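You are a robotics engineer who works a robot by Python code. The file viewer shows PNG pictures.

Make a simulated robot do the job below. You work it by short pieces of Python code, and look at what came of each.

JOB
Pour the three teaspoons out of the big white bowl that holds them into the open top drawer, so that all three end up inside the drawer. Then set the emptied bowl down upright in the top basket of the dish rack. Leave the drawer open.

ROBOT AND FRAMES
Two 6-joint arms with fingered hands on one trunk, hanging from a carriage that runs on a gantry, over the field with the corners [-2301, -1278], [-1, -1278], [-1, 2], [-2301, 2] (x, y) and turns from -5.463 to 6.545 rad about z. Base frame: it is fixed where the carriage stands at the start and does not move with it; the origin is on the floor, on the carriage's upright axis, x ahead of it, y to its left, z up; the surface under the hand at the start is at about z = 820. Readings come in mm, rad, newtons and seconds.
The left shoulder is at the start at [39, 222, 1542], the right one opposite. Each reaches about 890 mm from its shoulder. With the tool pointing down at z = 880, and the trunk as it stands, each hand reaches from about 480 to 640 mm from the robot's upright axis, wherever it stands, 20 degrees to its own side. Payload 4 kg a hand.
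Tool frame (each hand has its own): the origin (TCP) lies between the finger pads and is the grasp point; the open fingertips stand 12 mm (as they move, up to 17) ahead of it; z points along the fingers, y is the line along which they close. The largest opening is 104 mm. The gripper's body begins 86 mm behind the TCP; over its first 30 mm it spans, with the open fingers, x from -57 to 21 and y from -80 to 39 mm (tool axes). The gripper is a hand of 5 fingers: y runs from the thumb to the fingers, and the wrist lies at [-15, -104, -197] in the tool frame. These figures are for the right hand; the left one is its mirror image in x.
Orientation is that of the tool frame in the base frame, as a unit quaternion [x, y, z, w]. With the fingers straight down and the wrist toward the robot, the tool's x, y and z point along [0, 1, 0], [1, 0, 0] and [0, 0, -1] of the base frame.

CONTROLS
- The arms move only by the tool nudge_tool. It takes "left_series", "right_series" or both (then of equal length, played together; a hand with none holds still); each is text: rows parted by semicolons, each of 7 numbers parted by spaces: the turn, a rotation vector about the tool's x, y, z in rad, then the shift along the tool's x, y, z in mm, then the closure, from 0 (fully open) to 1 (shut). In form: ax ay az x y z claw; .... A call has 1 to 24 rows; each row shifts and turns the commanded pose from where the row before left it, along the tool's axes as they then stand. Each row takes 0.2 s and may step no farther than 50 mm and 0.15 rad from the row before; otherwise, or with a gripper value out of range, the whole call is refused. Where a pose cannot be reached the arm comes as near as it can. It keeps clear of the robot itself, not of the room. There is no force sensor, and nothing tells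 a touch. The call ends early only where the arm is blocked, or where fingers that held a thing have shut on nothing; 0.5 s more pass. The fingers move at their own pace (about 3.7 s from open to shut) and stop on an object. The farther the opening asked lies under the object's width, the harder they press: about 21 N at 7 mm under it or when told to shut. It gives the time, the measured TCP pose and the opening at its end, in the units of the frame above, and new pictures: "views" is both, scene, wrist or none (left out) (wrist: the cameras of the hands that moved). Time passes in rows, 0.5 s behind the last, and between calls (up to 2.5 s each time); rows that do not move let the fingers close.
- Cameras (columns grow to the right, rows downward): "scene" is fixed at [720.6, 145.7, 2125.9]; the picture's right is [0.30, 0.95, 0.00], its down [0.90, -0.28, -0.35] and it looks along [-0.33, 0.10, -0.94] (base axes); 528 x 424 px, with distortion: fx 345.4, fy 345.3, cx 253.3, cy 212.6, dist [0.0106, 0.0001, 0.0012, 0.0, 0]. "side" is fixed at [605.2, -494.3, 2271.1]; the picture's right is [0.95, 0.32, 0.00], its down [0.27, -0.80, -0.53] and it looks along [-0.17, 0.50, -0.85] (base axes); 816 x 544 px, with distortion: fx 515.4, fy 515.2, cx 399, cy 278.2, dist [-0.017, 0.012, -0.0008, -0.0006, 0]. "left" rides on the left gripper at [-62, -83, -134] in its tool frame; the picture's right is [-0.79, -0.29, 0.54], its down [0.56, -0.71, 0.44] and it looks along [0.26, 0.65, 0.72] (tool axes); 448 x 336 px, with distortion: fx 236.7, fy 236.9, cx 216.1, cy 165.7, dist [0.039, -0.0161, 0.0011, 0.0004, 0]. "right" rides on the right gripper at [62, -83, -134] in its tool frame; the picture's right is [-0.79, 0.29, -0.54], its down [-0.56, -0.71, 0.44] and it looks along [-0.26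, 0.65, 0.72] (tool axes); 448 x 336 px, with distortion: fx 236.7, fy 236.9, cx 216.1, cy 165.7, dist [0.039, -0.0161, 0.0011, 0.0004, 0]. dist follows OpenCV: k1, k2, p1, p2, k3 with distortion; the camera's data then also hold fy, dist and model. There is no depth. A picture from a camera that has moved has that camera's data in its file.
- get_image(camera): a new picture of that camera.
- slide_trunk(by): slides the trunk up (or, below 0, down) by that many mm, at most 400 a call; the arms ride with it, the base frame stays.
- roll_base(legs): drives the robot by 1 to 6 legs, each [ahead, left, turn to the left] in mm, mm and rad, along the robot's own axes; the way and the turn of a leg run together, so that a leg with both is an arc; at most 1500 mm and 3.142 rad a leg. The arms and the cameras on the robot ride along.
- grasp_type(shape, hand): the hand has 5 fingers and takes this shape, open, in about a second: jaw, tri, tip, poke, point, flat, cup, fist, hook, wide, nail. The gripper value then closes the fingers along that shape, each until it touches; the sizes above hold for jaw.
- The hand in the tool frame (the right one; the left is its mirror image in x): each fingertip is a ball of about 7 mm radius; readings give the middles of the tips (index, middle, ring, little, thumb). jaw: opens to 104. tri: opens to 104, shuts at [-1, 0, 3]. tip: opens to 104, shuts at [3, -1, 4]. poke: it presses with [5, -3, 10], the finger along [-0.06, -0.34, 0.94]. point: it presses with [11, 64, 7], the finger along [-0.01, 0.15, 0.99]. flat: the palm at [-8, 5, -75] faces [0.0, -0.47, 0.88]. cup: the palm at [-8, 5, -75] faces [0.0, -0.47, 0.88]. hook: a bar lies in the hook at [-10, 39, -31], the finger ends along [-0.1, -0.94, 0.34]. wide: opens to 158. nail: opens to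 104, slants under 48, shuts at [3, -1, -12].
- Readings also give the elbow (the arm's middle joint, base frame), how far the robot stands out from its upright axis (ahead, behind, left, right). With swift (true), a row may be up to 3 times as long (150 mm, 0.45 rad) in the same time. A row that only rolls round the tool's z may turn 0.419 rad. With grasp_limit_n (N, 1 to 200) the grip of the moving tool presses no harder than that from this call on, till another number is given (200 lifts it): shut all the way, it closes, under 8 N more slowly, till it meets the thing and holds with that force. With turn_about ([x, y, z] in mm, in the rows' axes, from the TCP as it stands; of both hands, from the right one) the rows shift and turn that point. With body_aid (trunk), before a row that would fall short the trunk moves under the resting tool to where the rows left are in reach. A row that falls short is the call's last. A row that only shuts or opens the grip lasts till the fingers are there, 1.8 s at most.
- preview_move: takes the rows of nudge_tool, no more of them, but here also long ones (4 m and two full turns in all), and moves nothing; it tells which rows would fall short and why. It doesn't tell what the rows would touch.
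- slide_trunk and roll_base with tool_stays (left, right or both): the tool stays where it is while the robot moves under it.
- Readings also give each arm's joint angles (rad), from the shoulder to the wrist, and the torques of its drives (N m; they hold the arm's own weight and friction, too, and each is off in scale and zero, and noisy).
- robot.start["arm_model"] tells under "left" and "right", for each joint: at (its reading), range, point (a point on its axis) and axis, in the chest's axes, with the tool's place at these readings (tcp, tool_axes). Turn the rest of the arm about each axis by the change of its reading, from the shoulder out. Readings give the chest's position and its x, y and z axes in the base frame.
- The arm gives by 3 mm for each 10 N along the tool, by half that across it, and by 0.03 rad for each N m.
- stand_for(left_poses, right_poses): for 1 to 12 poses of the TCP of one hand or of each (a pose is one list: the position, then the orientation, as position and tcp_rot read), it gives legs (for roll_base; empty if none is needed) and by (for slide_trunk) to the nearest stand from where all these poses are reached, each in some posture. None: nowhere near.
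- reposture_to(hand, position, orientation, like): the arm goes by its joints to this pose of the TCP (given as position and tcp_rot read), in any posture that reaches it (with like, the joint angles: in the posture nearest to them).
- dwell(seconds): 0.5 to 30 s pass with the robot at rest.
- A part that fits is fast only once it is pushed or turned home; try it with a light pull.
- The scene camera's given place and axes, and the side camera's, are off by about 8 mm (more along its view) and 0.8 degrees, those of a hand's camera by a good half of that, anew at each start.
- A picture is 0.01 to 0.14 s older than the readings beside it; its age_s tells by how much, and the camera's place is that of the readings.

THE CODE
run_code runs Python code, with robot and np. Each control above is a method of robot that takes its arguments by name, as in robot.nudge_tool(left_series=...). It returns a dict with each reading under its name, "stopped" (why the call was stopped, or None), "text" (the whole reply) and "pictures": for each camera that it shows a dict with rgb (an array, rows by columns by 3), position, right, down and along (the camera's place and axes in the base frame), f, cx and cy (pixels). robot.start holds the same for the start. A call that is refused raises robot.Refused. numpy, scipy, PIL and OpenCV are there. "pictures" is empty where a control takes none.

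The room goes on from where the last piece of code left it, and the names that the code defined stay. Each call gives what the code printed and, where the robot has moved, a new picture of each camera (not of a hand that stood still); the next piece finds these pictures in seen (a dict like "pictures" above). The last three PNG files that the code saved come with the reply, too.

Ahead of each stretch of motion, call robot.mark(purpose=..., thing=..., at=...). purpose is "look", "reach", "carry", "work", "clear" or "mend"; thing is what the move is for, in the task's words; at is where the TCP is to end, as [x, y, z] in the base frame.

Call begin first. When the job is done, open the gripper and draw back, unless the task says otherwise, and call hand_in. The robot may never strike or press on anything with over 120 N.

Request:
begin()

```text
The code runs in /workdir/runs/start0.
clock: 0.0
left_position: [288.5, 344.5, 980.2]
left_tcp_rot: [0.707, 0.707, 0.0, 0.0]
left_opening: 103.5
left_shape: jaw
left_fingertips: [[-10.0, 57.7, 2.8], [8.9, 59.0, 4.2], [31.6, 58.7, 0.7], [55.2, 55.4, -17.7], [0.4, -58.5, 2.2]]
left_joint angles: [-0.604, 0.321, 0.0, 2.009, 0.147, -0.749, 0.199]
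left_joint torques: [-0.99, 4.16, -0.29, 6.63, -0.98, 0.69, 0.08]
left_elbow: [-120.6, 331.1, 1255.3]
right_position: [617.2, 77.8, 981.2]
right_tcp_rot: [0.707, 0.707, 0.0, 0.0]
right_opening: 103.8
right_shape: jaw
right_fingertips: [[10.5, 57.3, 2.9], [-9.9, 59.1, 3.6], [-30.8, 58.4, 0.1], [-54.7, 55.6, -17.9], [0.7, -58.8, 1.6]]
right_joint angles: [0.874, -0.375, 0.0, 0.213, 2.426, 0.578, -2.424]
right_joint torques: [19.29, -6.15, 1.05, 5.34, 0.65, -0.97, 0.08]
right_elbow: [303.4, -97.5, 1359.1]
trunk travel left (down, up): [-715.0, 85.0]
robot x, y, heading: [-0.5, 0.2, 0.007]
stands out: [695.0, 188.0, 408.0, 295.0]
chest position: [-0.9, -1.3, 1543.4]
chest axes: [[1.0, 0.0, 0.0], [0.0, 1.0, 0.0], [0.0, 0.0, 1.0]]
at 0 s; pictures: scene, right, left, side
```

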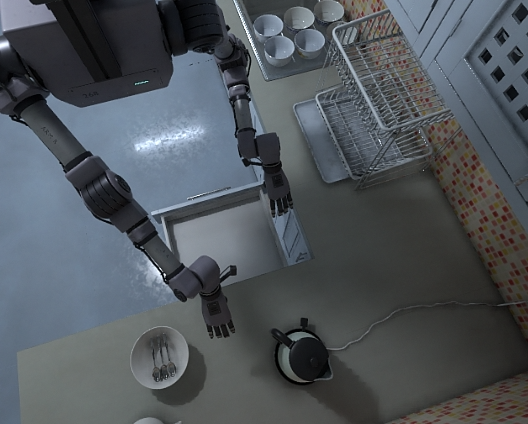

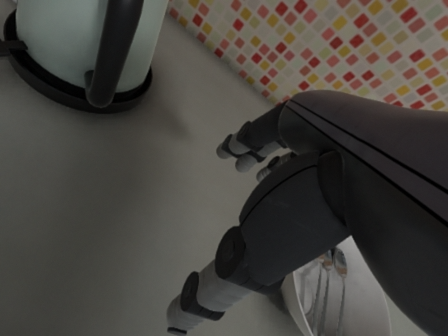

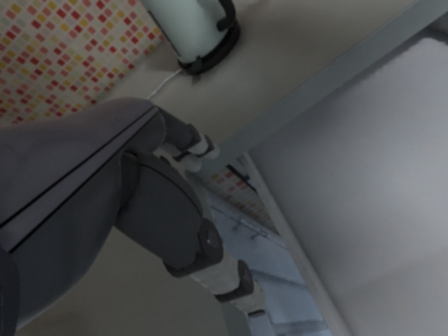

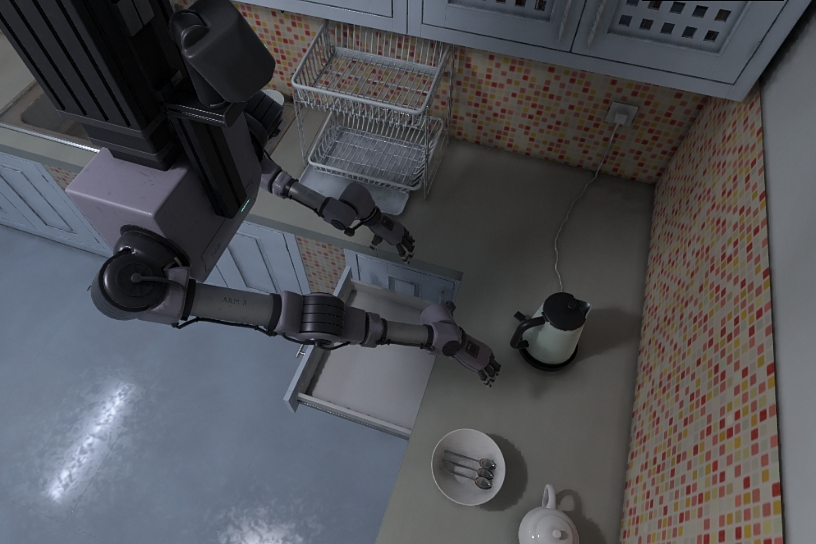

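```python
import numpy as np, cv2, json
from PIL import Image
S=robot.start
print(S.keys())
for k,v in S['pictures'].items():
    print(k,{a:(b if a!='rgb' else b.shape) for a,b in v.items()})
print(json.dumps(S['arm_model'],default=str))
def save(name,rgb,box=None,s=3):
    im=Image.fromarray(np.asarray(rgb).astype('uint8'))
    if box: im=im.crop(box)
    im=im.resize((int(im.width*s),int(im.height*s)),Image.BICUBIC)
    im.save(name)
P=S['pictures']
save('a.png',P['scene']['rgb'],s=3)
save('b.png',P['side']['rgb'],s=2)
```

```text
dict_keys(['stopped', 'text', 'clock', 'left_position', 'left_tcp_rot', 'left_opening', 'left_shape', 'left_fingertips', 'left_joint angles', 'left_joint torques', 'left_elbow', 'right_position', 'right_tcp_rot', 'right_opening', 'right_shape', 'right_fingertips', 'right_joint angles', 'right_joint torques', 'right_elbow', 'trunk travel left (down, up)', 'robot x, y, heading', 'stands out', 'chest position', 'chest axes', 'pictures', 'arm_model'])
scene {'position': array([ 720.6,  145.7, 2125.9]), 'right': array([0.2976, 0.9547, 0.    ]), 'down': array([ 0.8954, -0.2792, -0.3469]), 'along': array([-0.3311,  0.1032, -0.9379]), 'f': 345.4, 'cx': 253.3, 'cy': 212.6, 'fy': 345.3, 'dist': array([0.0106, 0.0001, 0.0012, 0.    , 0.    ]), 'model': 'radial', 'age_s': 0.044, 'rgb': (424, 528, 3)}
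right {'position': array([ 535.4,  139.5, 1114.7]), 'right': array([ 0.2877, -0.7893,  0.5423]), 'down': array([-0.7065, -0.5572, -0.4364]), 'along': array([ 0.6467, -0.2576, -0.7179]), 'f': 236.7, 'cx': 216.1, 'cy': 165.7, 'fy': 236.9, 'dist': array([ 0.039 , -0.0161,  0.0011,  0.0004,  0.    ]), 'model': 'radial', 'age_s': 0.056, 'rgb': (336, 448, 3)}
left {'position': array([ 208.1,  282. , 1115.1]), 'right': array([-0.2872, -0.7888, -0.5434]), 'down': array([-0.7066,  0.5575, -0.4359]), 'along': array([ 0.6468,  0.2588, -0.7175]), 'f': 236.7, 'cx': 216.1, 'cy': 165.7, 'fy': 236.9, 'dist': array([ 0.039 , -0.0161,  0.0011,  0.0004,  0.    ]), 'model': 'radial', 'age_s': 0.031, 'rgb': (336, 448, 3)}
side {'position': array([ 605.2, -494.3, 2271.1]), 'right': array([0.9464, 0.323 , 0.    ]), 'down': array([ 0.2746, -0.8047, -0.5264]), 'along': array([-0.17  ,  0.4981, -0.8503]), 'f': 515.4, 'cx': 399.0, 'cy': 278.2, 'fy': 515.2, 'dist': array([-0.017 ,  0.012 , -0.0008, -0.0006,  0.    ]), 'model': 'radial', 'age_s': 0.053, 'rgb': (544, 816, 3)}
{"left": {"at": [-0.60371, 0.32132, 0.0, 2.00835, 0.14661, -0.74875, 0.19827], "range": [[-1.15192, 2.96706], [-0.40143, 2.56563], [0.0, 0.0], [0.03491, 2.51327], [-2.86234, 2.86234], [-2.00713, 2.00713], [-3.00197, 3.00197]], "point": [[40.0, 152.3, 0.0], [40.0, 223.0, 0.0], [-15.6, 255.6, -80.6], [-120.5, 331.7, -286.0], [-28.4, 327.1, -332.8], [185.9, 360.3, -363.9], [219.0, 360.3, -407.8]], "axis": [[0.0, -1.0, 0.0], [0.8232, 0.0, -0.5678], [0.0, 0.0, 0.0], [-0.1793, -0.9488, -0.2599], [-0.9739, 0.1338, 0.1833], [-0.157, -0.9804, -0.1186], [-0.6019, -0.0002, 0.7986]], "slides": [false, false, false, false, false, false, false], "tcp": [290.4, 345.4, -561.1], "tool_axes": [[-0.0003, 1.0, 0.0], [1.0, 0.0003, 0.0001], [0.0001,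 0.0, -1.0]]}, "right": {"at": [0.87371, -0.37594, 0.0, 0.21241, 2.42653, 0.57701, -2.42339], "range": [[-1.15192, 2.96706], [-0.40143, 2.56563], [0.0, 0.0], [0.03491, 2.51327], [-2.86234, 2.86234], [-2.00713, 2.00713], [-3.00197, 3.00197]], "point": [[40.0, -152.4, 0.0], [40.0, -223.0, 0.0], [113.6, -185.1, -61.6], [304.9, -96.6, -182.3], [372.7, -58.8, -250.5], [514.7, 63.7, -363.9], [547.8, 63.7, -407.8]], "axis": [[0.0, -1.0, 0.0], [-0.642, 0.0, -0.7667], [0.0, 0.0, 0.0], [0.2815, -0.9301, -0.2357], [0.8325, 0.3589, -0.4221], [-0.5255, 0.753, -0.396], [0.6018, -0.0001, -0.7986]], "slides": [false, false, false, false, false, false, false], "tcp": [619.1, 78.7, -561.2], "tool_axes": [[0.0, 1.0, 0.0], [1.0, 0.0, 0.0], [0.0, 0.0, -1.0]]}}
at 0 s; pictures: a.png, b.png
```

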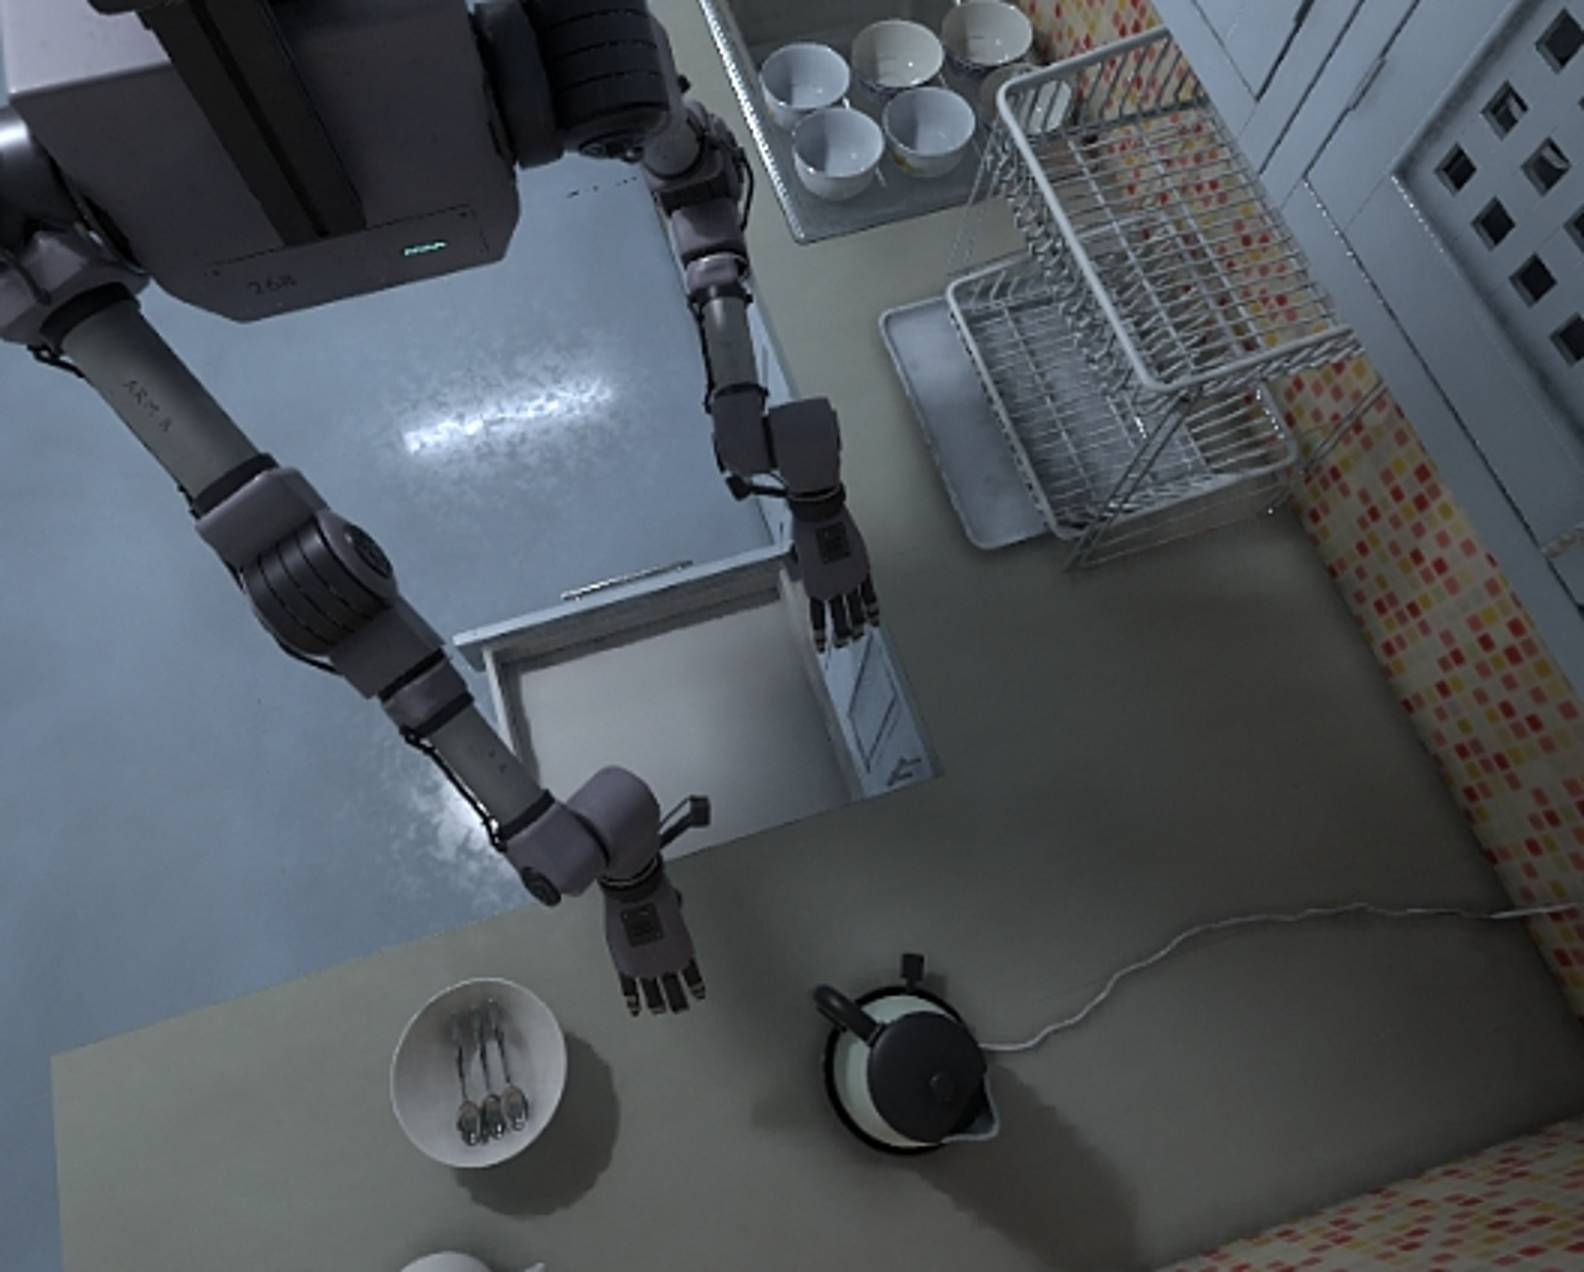

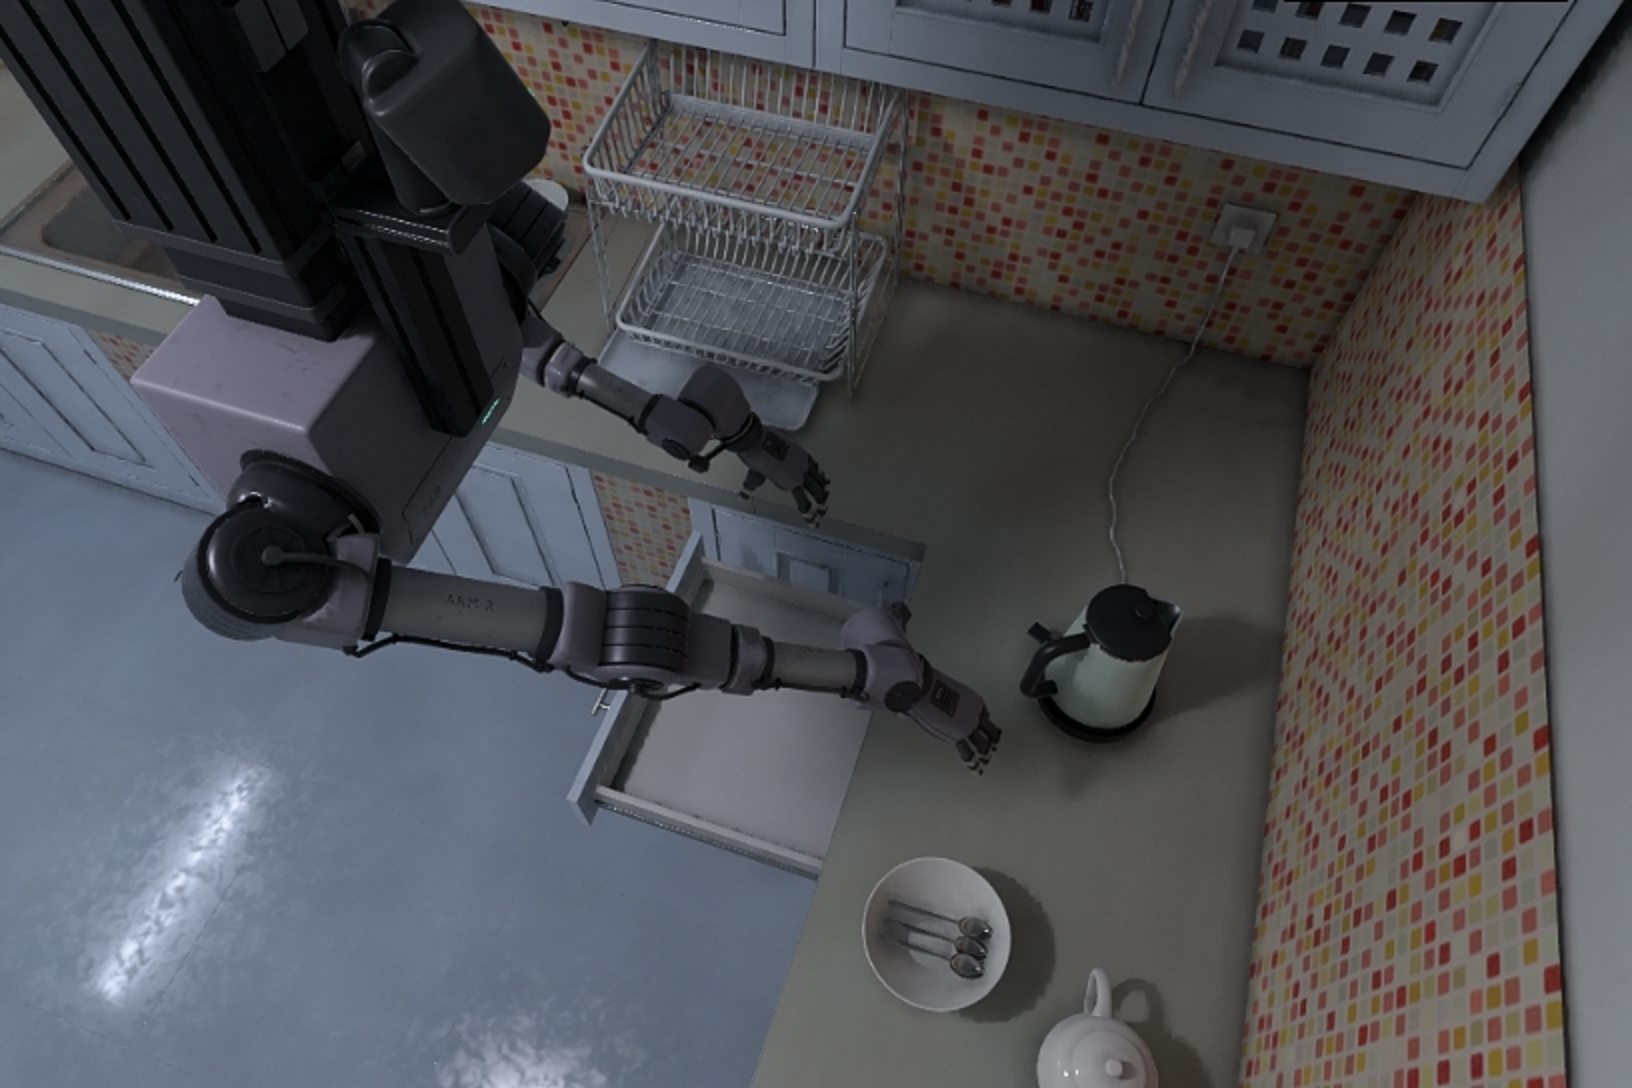

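```python
from scipy.spatial.transform import Rotation as R
from scipy.optimize import least_squares
def K(c): return np.array([[c['f'],0,c['cx']],[0,c['fy'],c['cy']],[0,0,1.]])
def ray(c,uv):
    p=cv2.undistortPoints(np.array([[uv]],float),K(c),np.array(c['dist'],float))[0,0]
    d=p[0]*np.array(c['right'])+p[1]*np.array(c['down'])+np.array(c['along'])
    return np.array(c['position'],float),d/np.linalg.norm(d)
def proj(c,X):
    X=np.atleast_2d(np.array(X,float))-np.array(c['position'])
    Q=np.stack([X@c['right'],X@c['down'],X@c['along']],1)
    uv,_=cv2.projectPoints(Q,np.zeros(3),np.zeros(3),K(c),np.array(c['dist'],float))
    return uv[:,0]
def onz(c,uv,z):
    o,d=ray(c,uv); return o+d*(z-o[2])/d[2]
def tri(*obs):
    A=np.zeros((3,3));b=np.zeros(3);rs=[]
    for c,uv in obs:
        o,d=ray(c,uv);M=np.eye(3)-np.outer(d,d);A+=M;b+=M@o;rs.append((o,M))
    X=np.linalg.solve(A,b)
    return X,[float(np.linalg.norm(M@(X-o))) for o,M in rs]
def avg(cam,n=6):
    ims=[]
    for i in range(n):
        r=robot.get_image(camera=cam); c=r['pictures'][cam]; ims.append(np.array(c['rgb'],float))
    c=dict(c); c['rgb']=np.mean(ims,0); return c
sc=avg('scene'); sd=avg('side')
def savez(name,c,box,s,gain=1.0,grid=None,gamma=1.0):
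    rgb=np.clip(255*(np.asarray(c['rgb'],float)*gain/255)**gamma,0,255).astype('uint8')
    x0,y0,x1,y1=box
    im=cv2.resize(rgb[y0:y1,x0:x1],None,fx=s,fy=s,interpolation=cv2.INTER_CUBIC)
    if grid:
        for x in range((x0//grid+1)*grid,x1,grid):
            X=int((x-x0+.5)*s); cv2.line(im,(X,0),(X,10),(255,255,0),1); cv2.putText(im,str(x),(X+2,22),0,0.4,(255,255,0),1)
        for y in range((y0//grid+1)*grid,y1,grid):
            Y=int((y-y0+.5)*s); cv2.line(im,(0,Y),(10,Y),(255,255,0),1); cv2.putText(im,str(y),(12,Y+4),0,0.4,(255,255,0),1)
    Image.fromarray(im).save(name); return im
savez('a.png',sc,(110,305,220,415),9,1.5,10)
savez('b.png',sd,(415,415,535,525),9,1.5,10)
rc=avg('right')
savez('c.png',rc,(0,0,448,336),3,2,20)
```

```text
at 0 s; pictures: a.png, b.png, c.png
```

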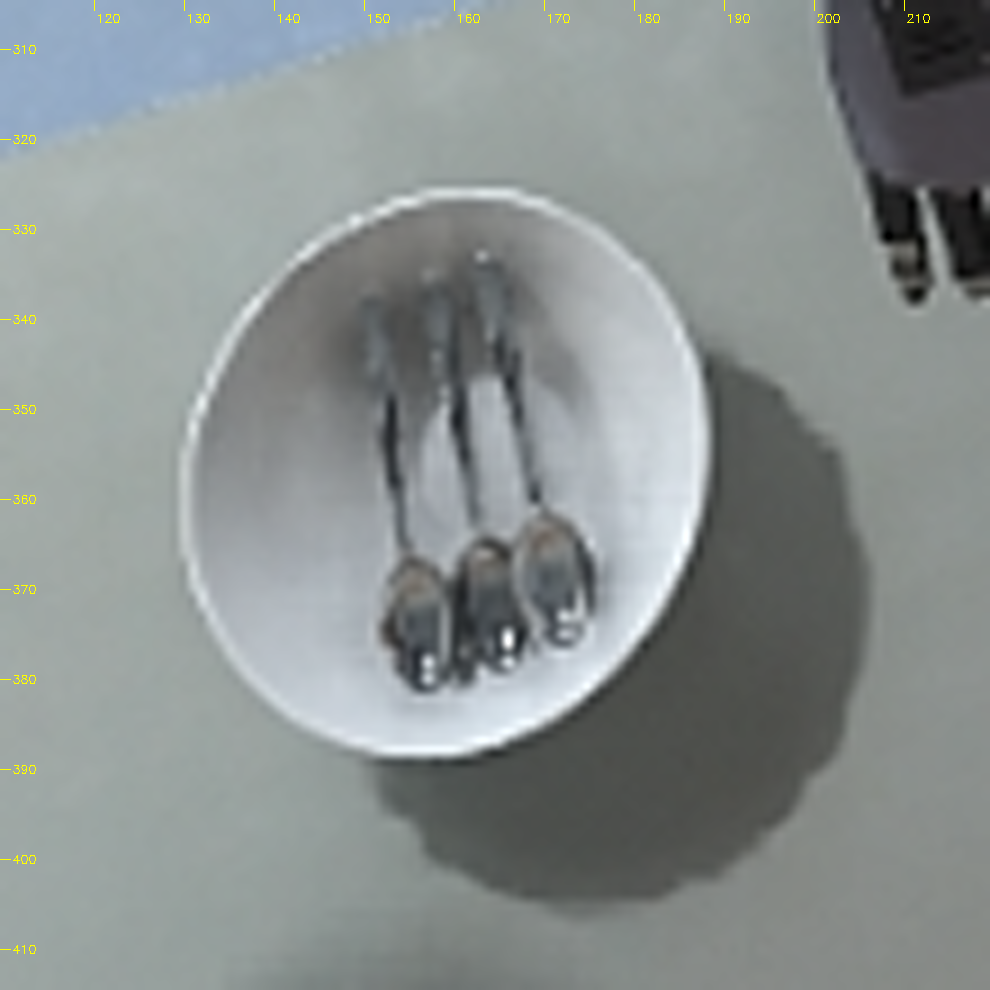

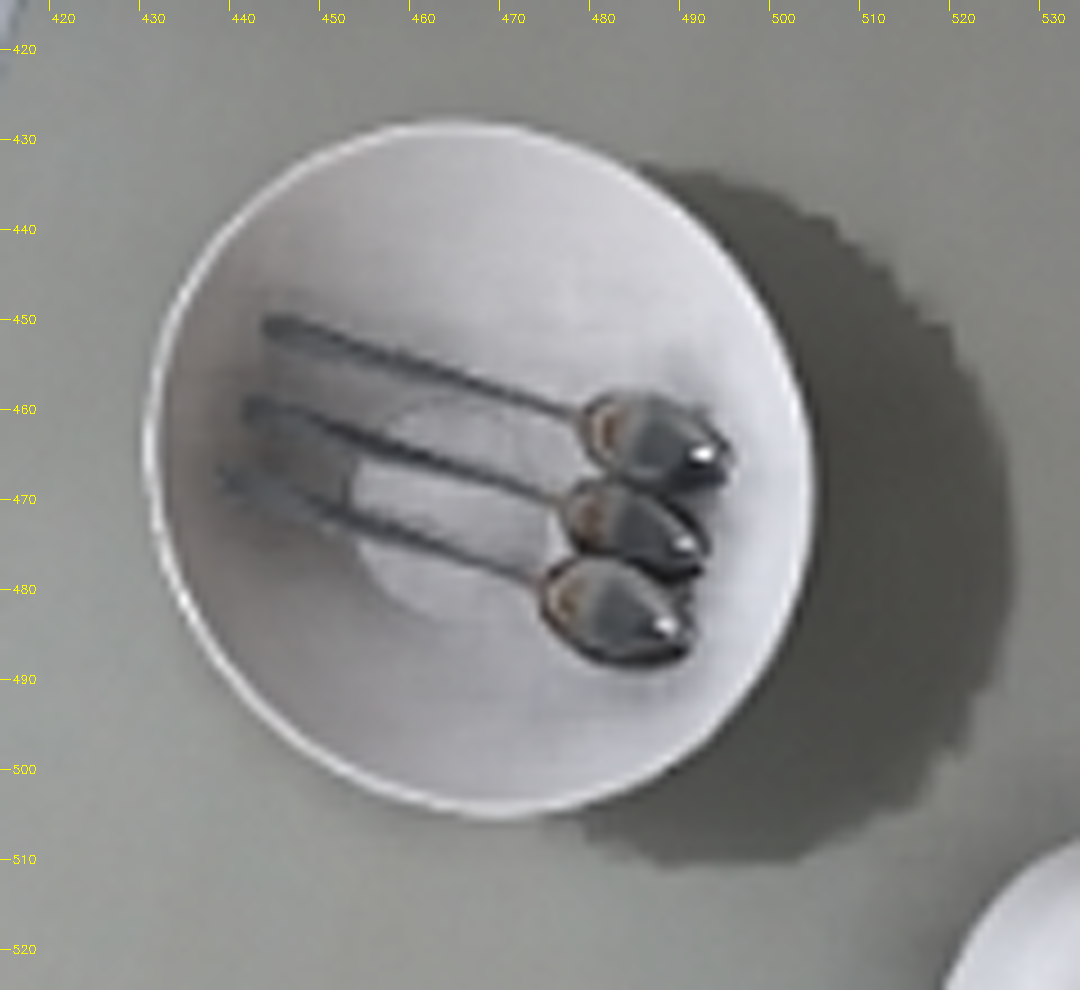

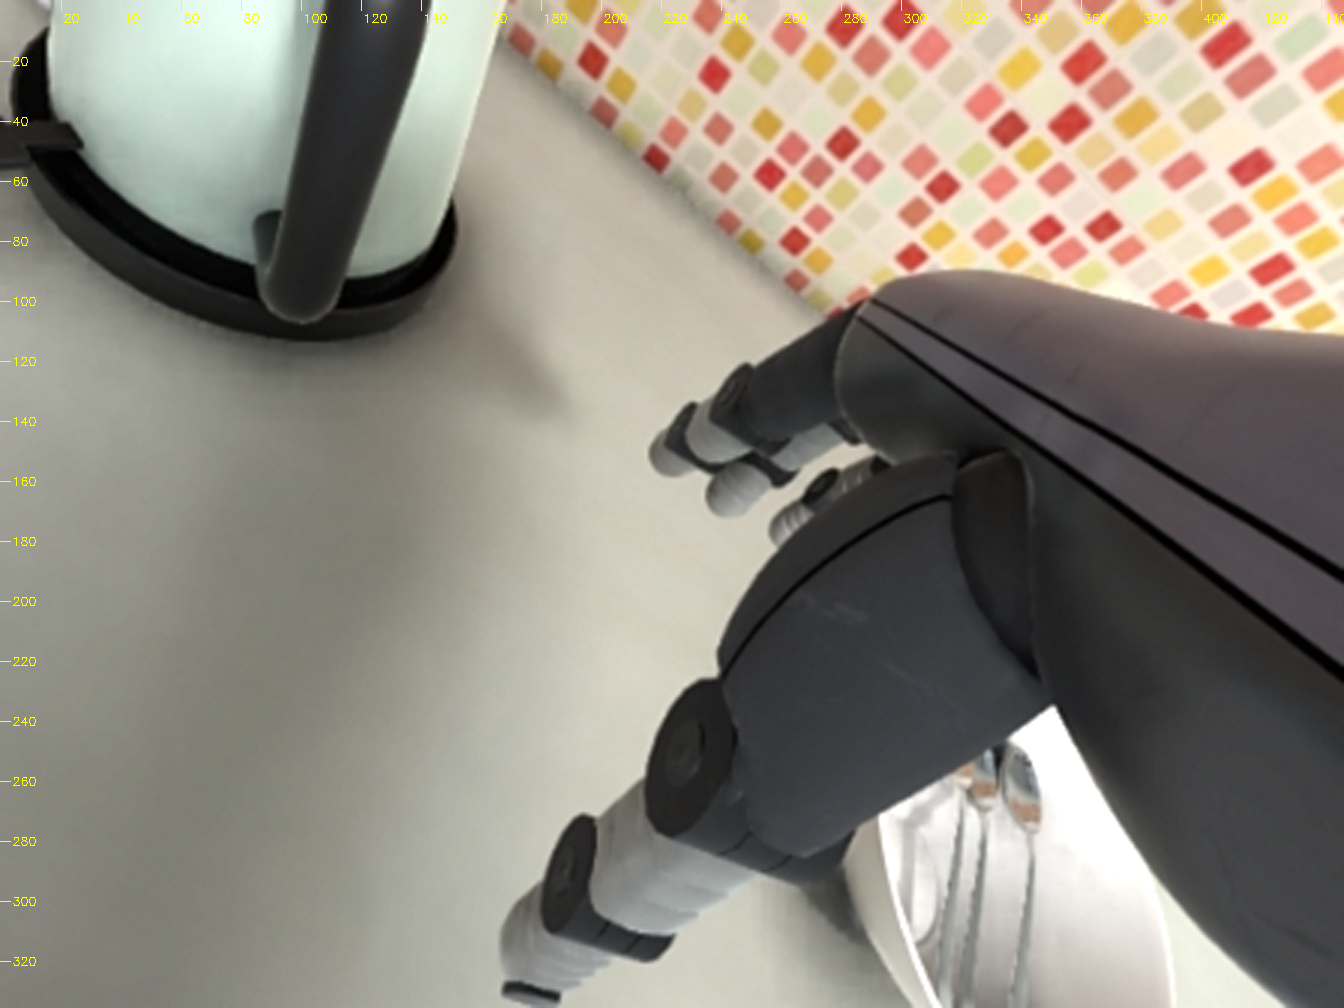

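```python
savez('a.png',sc,(280,0,480,200),6,1.6,10)
savez('b.png',sd,(275,0,475,225),6,1.6,10)
savez('c.png',sd,(270,220,520,450),5,1.6,10)
```

```text
at 0 s; pictures: a.png, b.png, c.png
```

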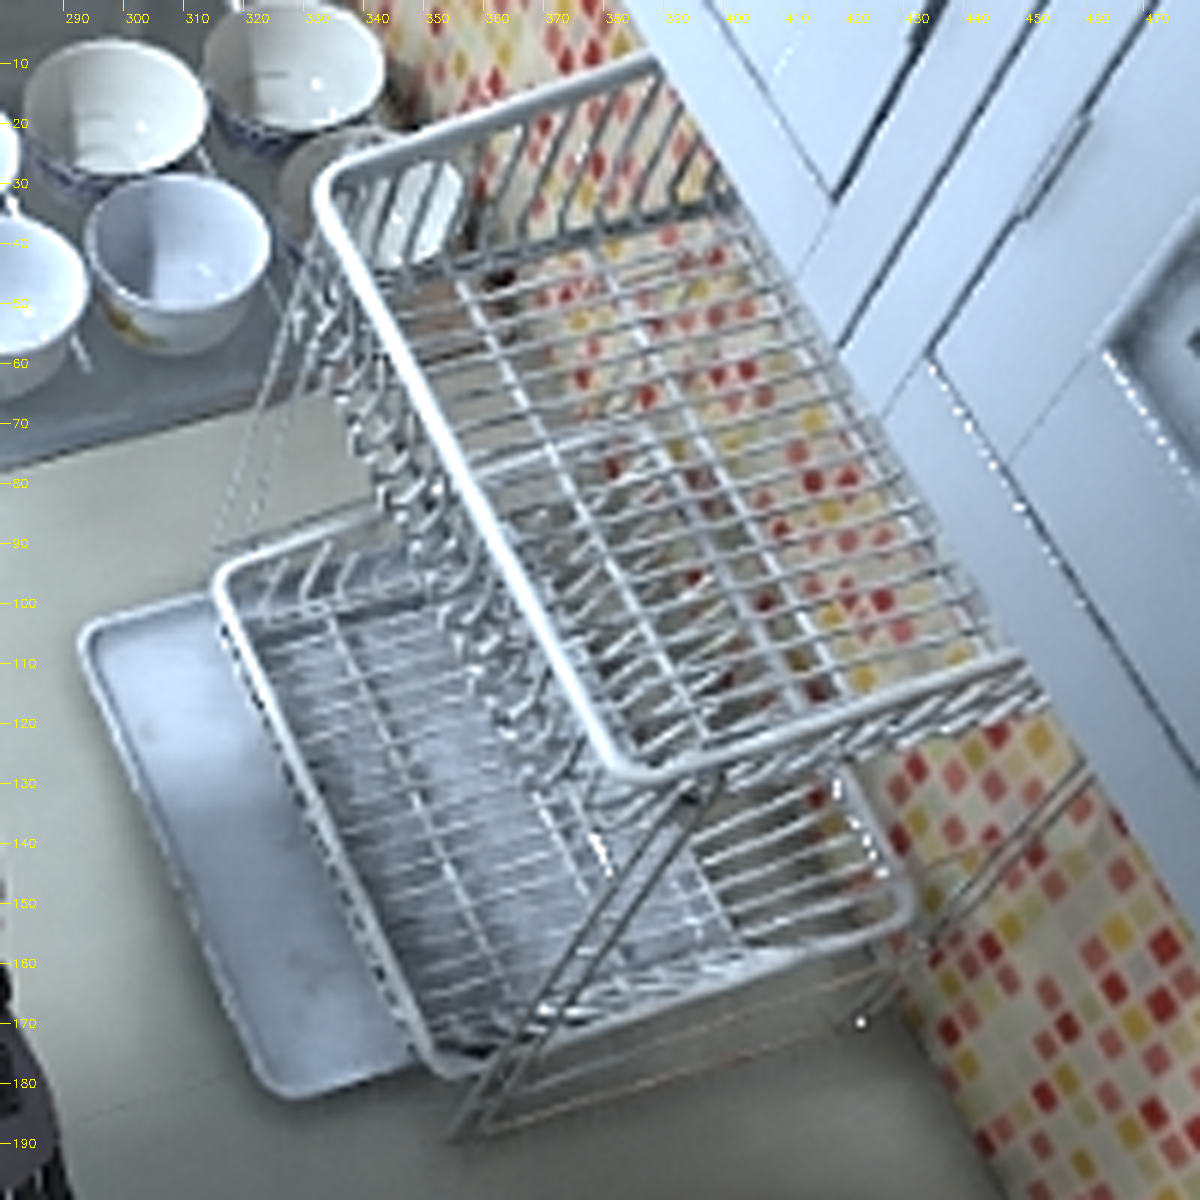

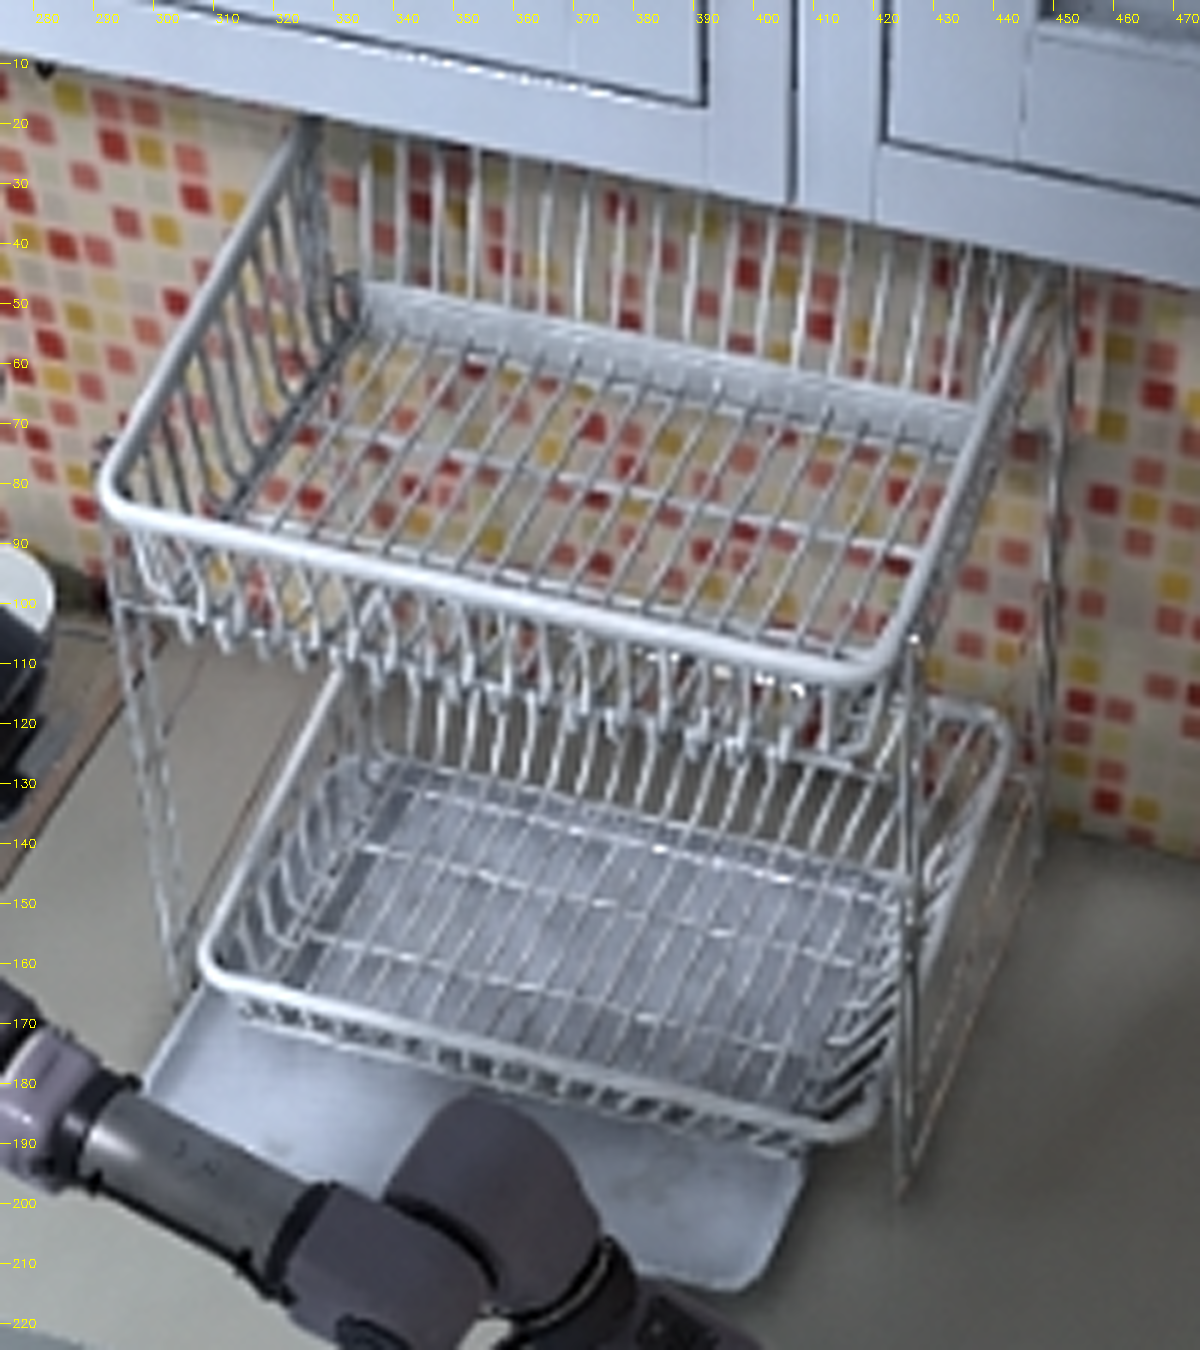

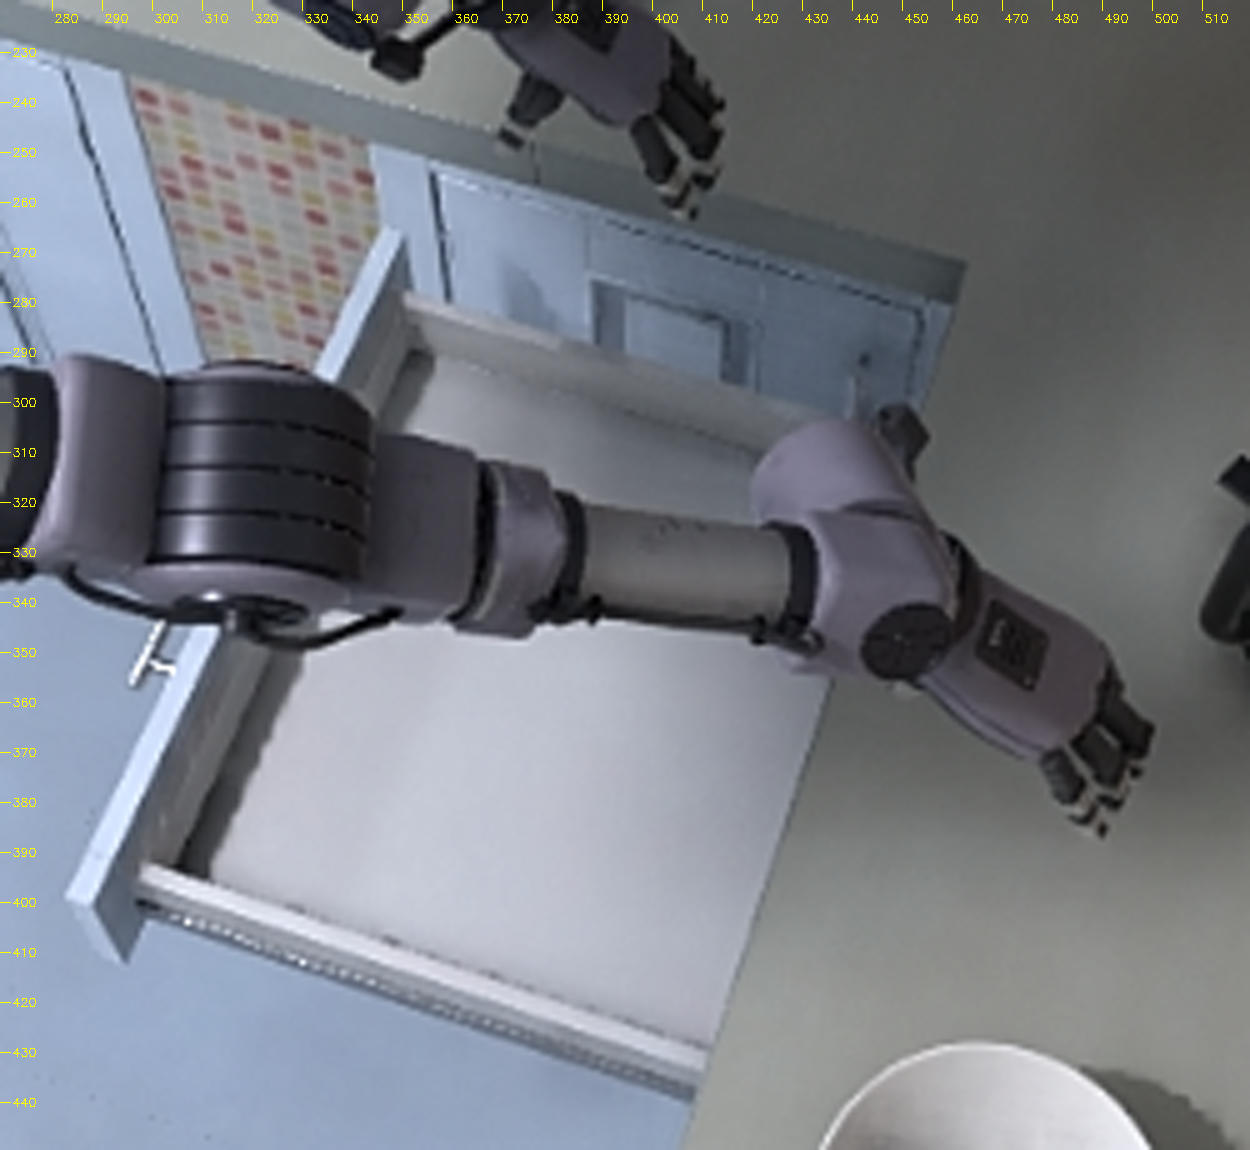

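```python
lc=avg('left')
savez('a.png',sc,(140,160,340,360),6,1.6,10)
savez('b.png',lc,(0,0,448,336),3,1.7,20)
savez('c.png',sd,(400,0,816,260),3,1.6,20)
```

```text
at 0 s; pictures: a.png, b.png, c.png
```

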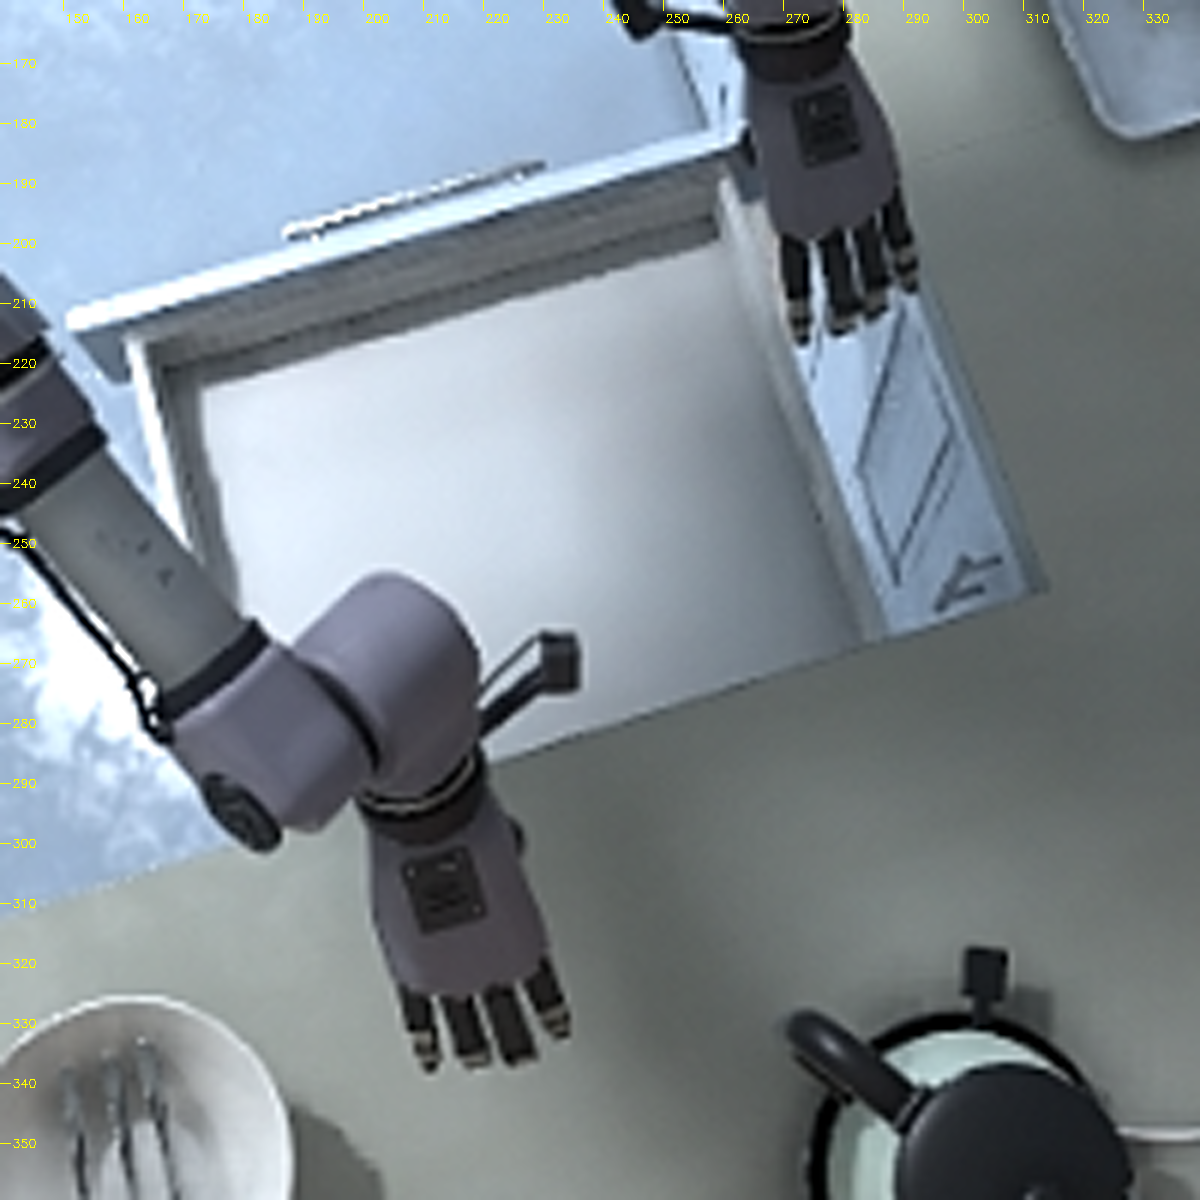

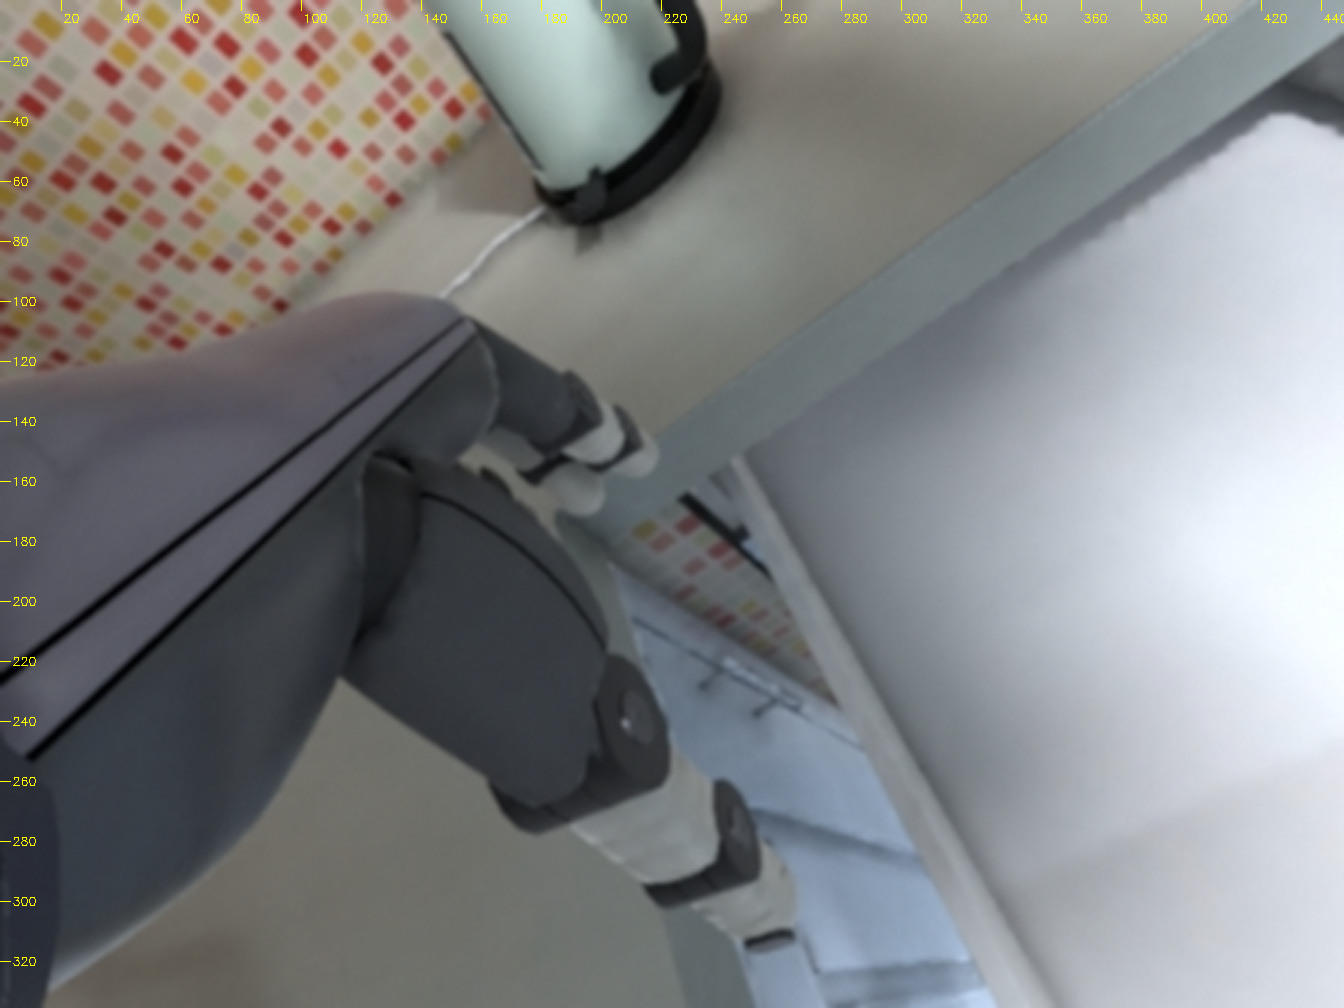

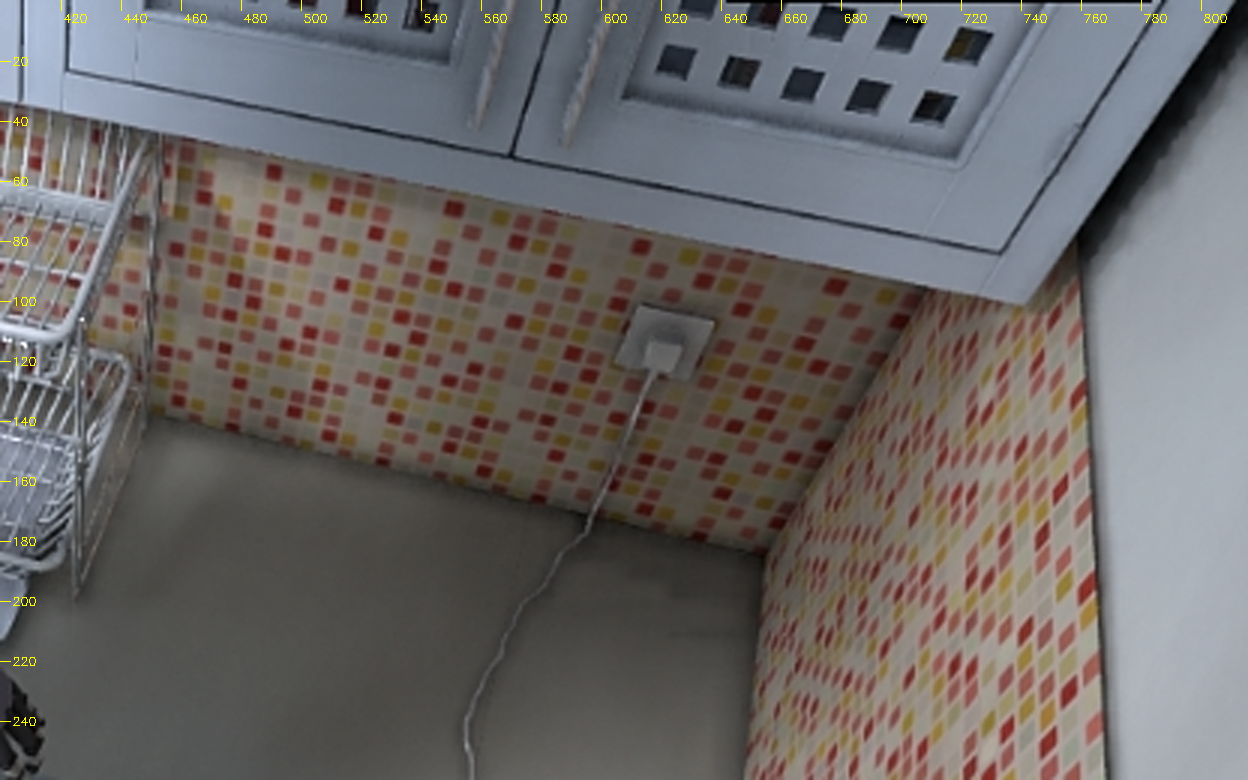

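```python
pts={
'ccorner':((314.2,257.8),(462.7,271.9)),
'dfront-':((150.3,212.5),(283.9,398.9)),
'dside-':((161.7,215.7),(298.1,394.5)),
'dside+':((260.3,189.2),(350.3,278.5)),
'dfloor+':((258.7,195.2),(351.5,289.1)),
'rackFL':((333.2,30.8),(292.8,82.3)),
'rackFR':((384.2,128.2),(419.2,110.8)),
'foot':((354.8,189.2),(425,198.2)),
'lowFL':((316.2,96.2),(309.2,160.8)),
'tray':((326.2,182),(399.5,213.7)),
'sp1':((169.5,361.4),(478.7,460.8)),
'sp2':((162.6,363.9),(476.5,470.4)),
'sp3':((154.5,366.2),(474.3,479.2)),
'cabseam':((419.5,57.5),(406.5,33.3)),
'cabdoorR':((434,58.3),(422,23.2)),
'cabdoorL':((418.5,33.3),(392,17)),
}
for k,(a,b) in pts.items():
    X,e=tri((sc,a),(sd,b)); print(k,X.round(1),np.round(e,1))
def pose(r,h): return np.array(r[h+'_position'],float),R.from_quat(r[h+'_tcp_rot'])
def tips(r,h):
    p,Q=pose(r,h); return p+Q.apply(np.array(r[h+'_fingertips']))
def overlay(name,c,box,s,Xs,gain=1.5,grid=10,lines=[],gamma=1.0):
    im=savez(name,c,box,s,gain,grid,gamma).copy()
    f=lambda uv:(int(round((uv[0]-box[0]+.5)*s)),int(round((uv[1]-box[1]+.5)*s)))
    if len(Xs):
        for uv in proj(c,Xs): cv2.circle(im,f(uv),3,(255,0,0),-1)
    for L in lines:
        uv=proj(c,L)
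        for a,b in zip(uv[:-1],uv[1:]): cv2.line(im,f(a),f(b),(0,255,0),1)
    Image.fromarray(im).save(name)
Xs=np.vstack([tips(S,'left'),tips(S,'right'),rc['position'],lc['position']])
overlay('a.png',sc,(180,140,320,350),6,Xs,2)
overlay('b.png',sd,(330,210,520,400),7,Xs,2)
overlay('c.png',rc,(120,100,320,336),5,tips(S,'right'),2)
```

```text
ccorner [504.8 461.9 799.5] [2.2 2.2]
dfront- [ 104.7 -121.8  744. ] [3. 3.]
dside- [125.1 -84.8 712. ] [8.1 8.1]
dside+ [126.9 363.6 711.4] [2.9 2.9]
dfloor+ [128.6 356.5 650.2] [3.6 3.6]
rackFL [-165.5  714.4 1209.2] [2.6 2.6]
rackFR [ 255.2  714.8 1210.9] [3.3 3.3]
foot [288.  721.7 812.8] [4.5 4.5]
lowFL [-165.3  714.3  863. ] [3.7 3.7]
tray [223.7 619.  817.2] [4.5 4.5]
sp1 [ 702.3 -140.4  872.2] [3.5 3.5]
sp2 [ 703.  -164.8  868.4] [3.6 3.6]
sp3 [ 702.2 -189.6  877. ] [3.9 3.9]
cabseam [ 199.8  753.1 1430. ] [3.1 3.1]
cabdoorR [ 243.9  748.5 1471.2] [3.4 3.4]
cabdoorL [ 159.4  750.4 1470.1] [2.8 2.8]
at 0 s; pictures: a.png, b.png, c.png
```

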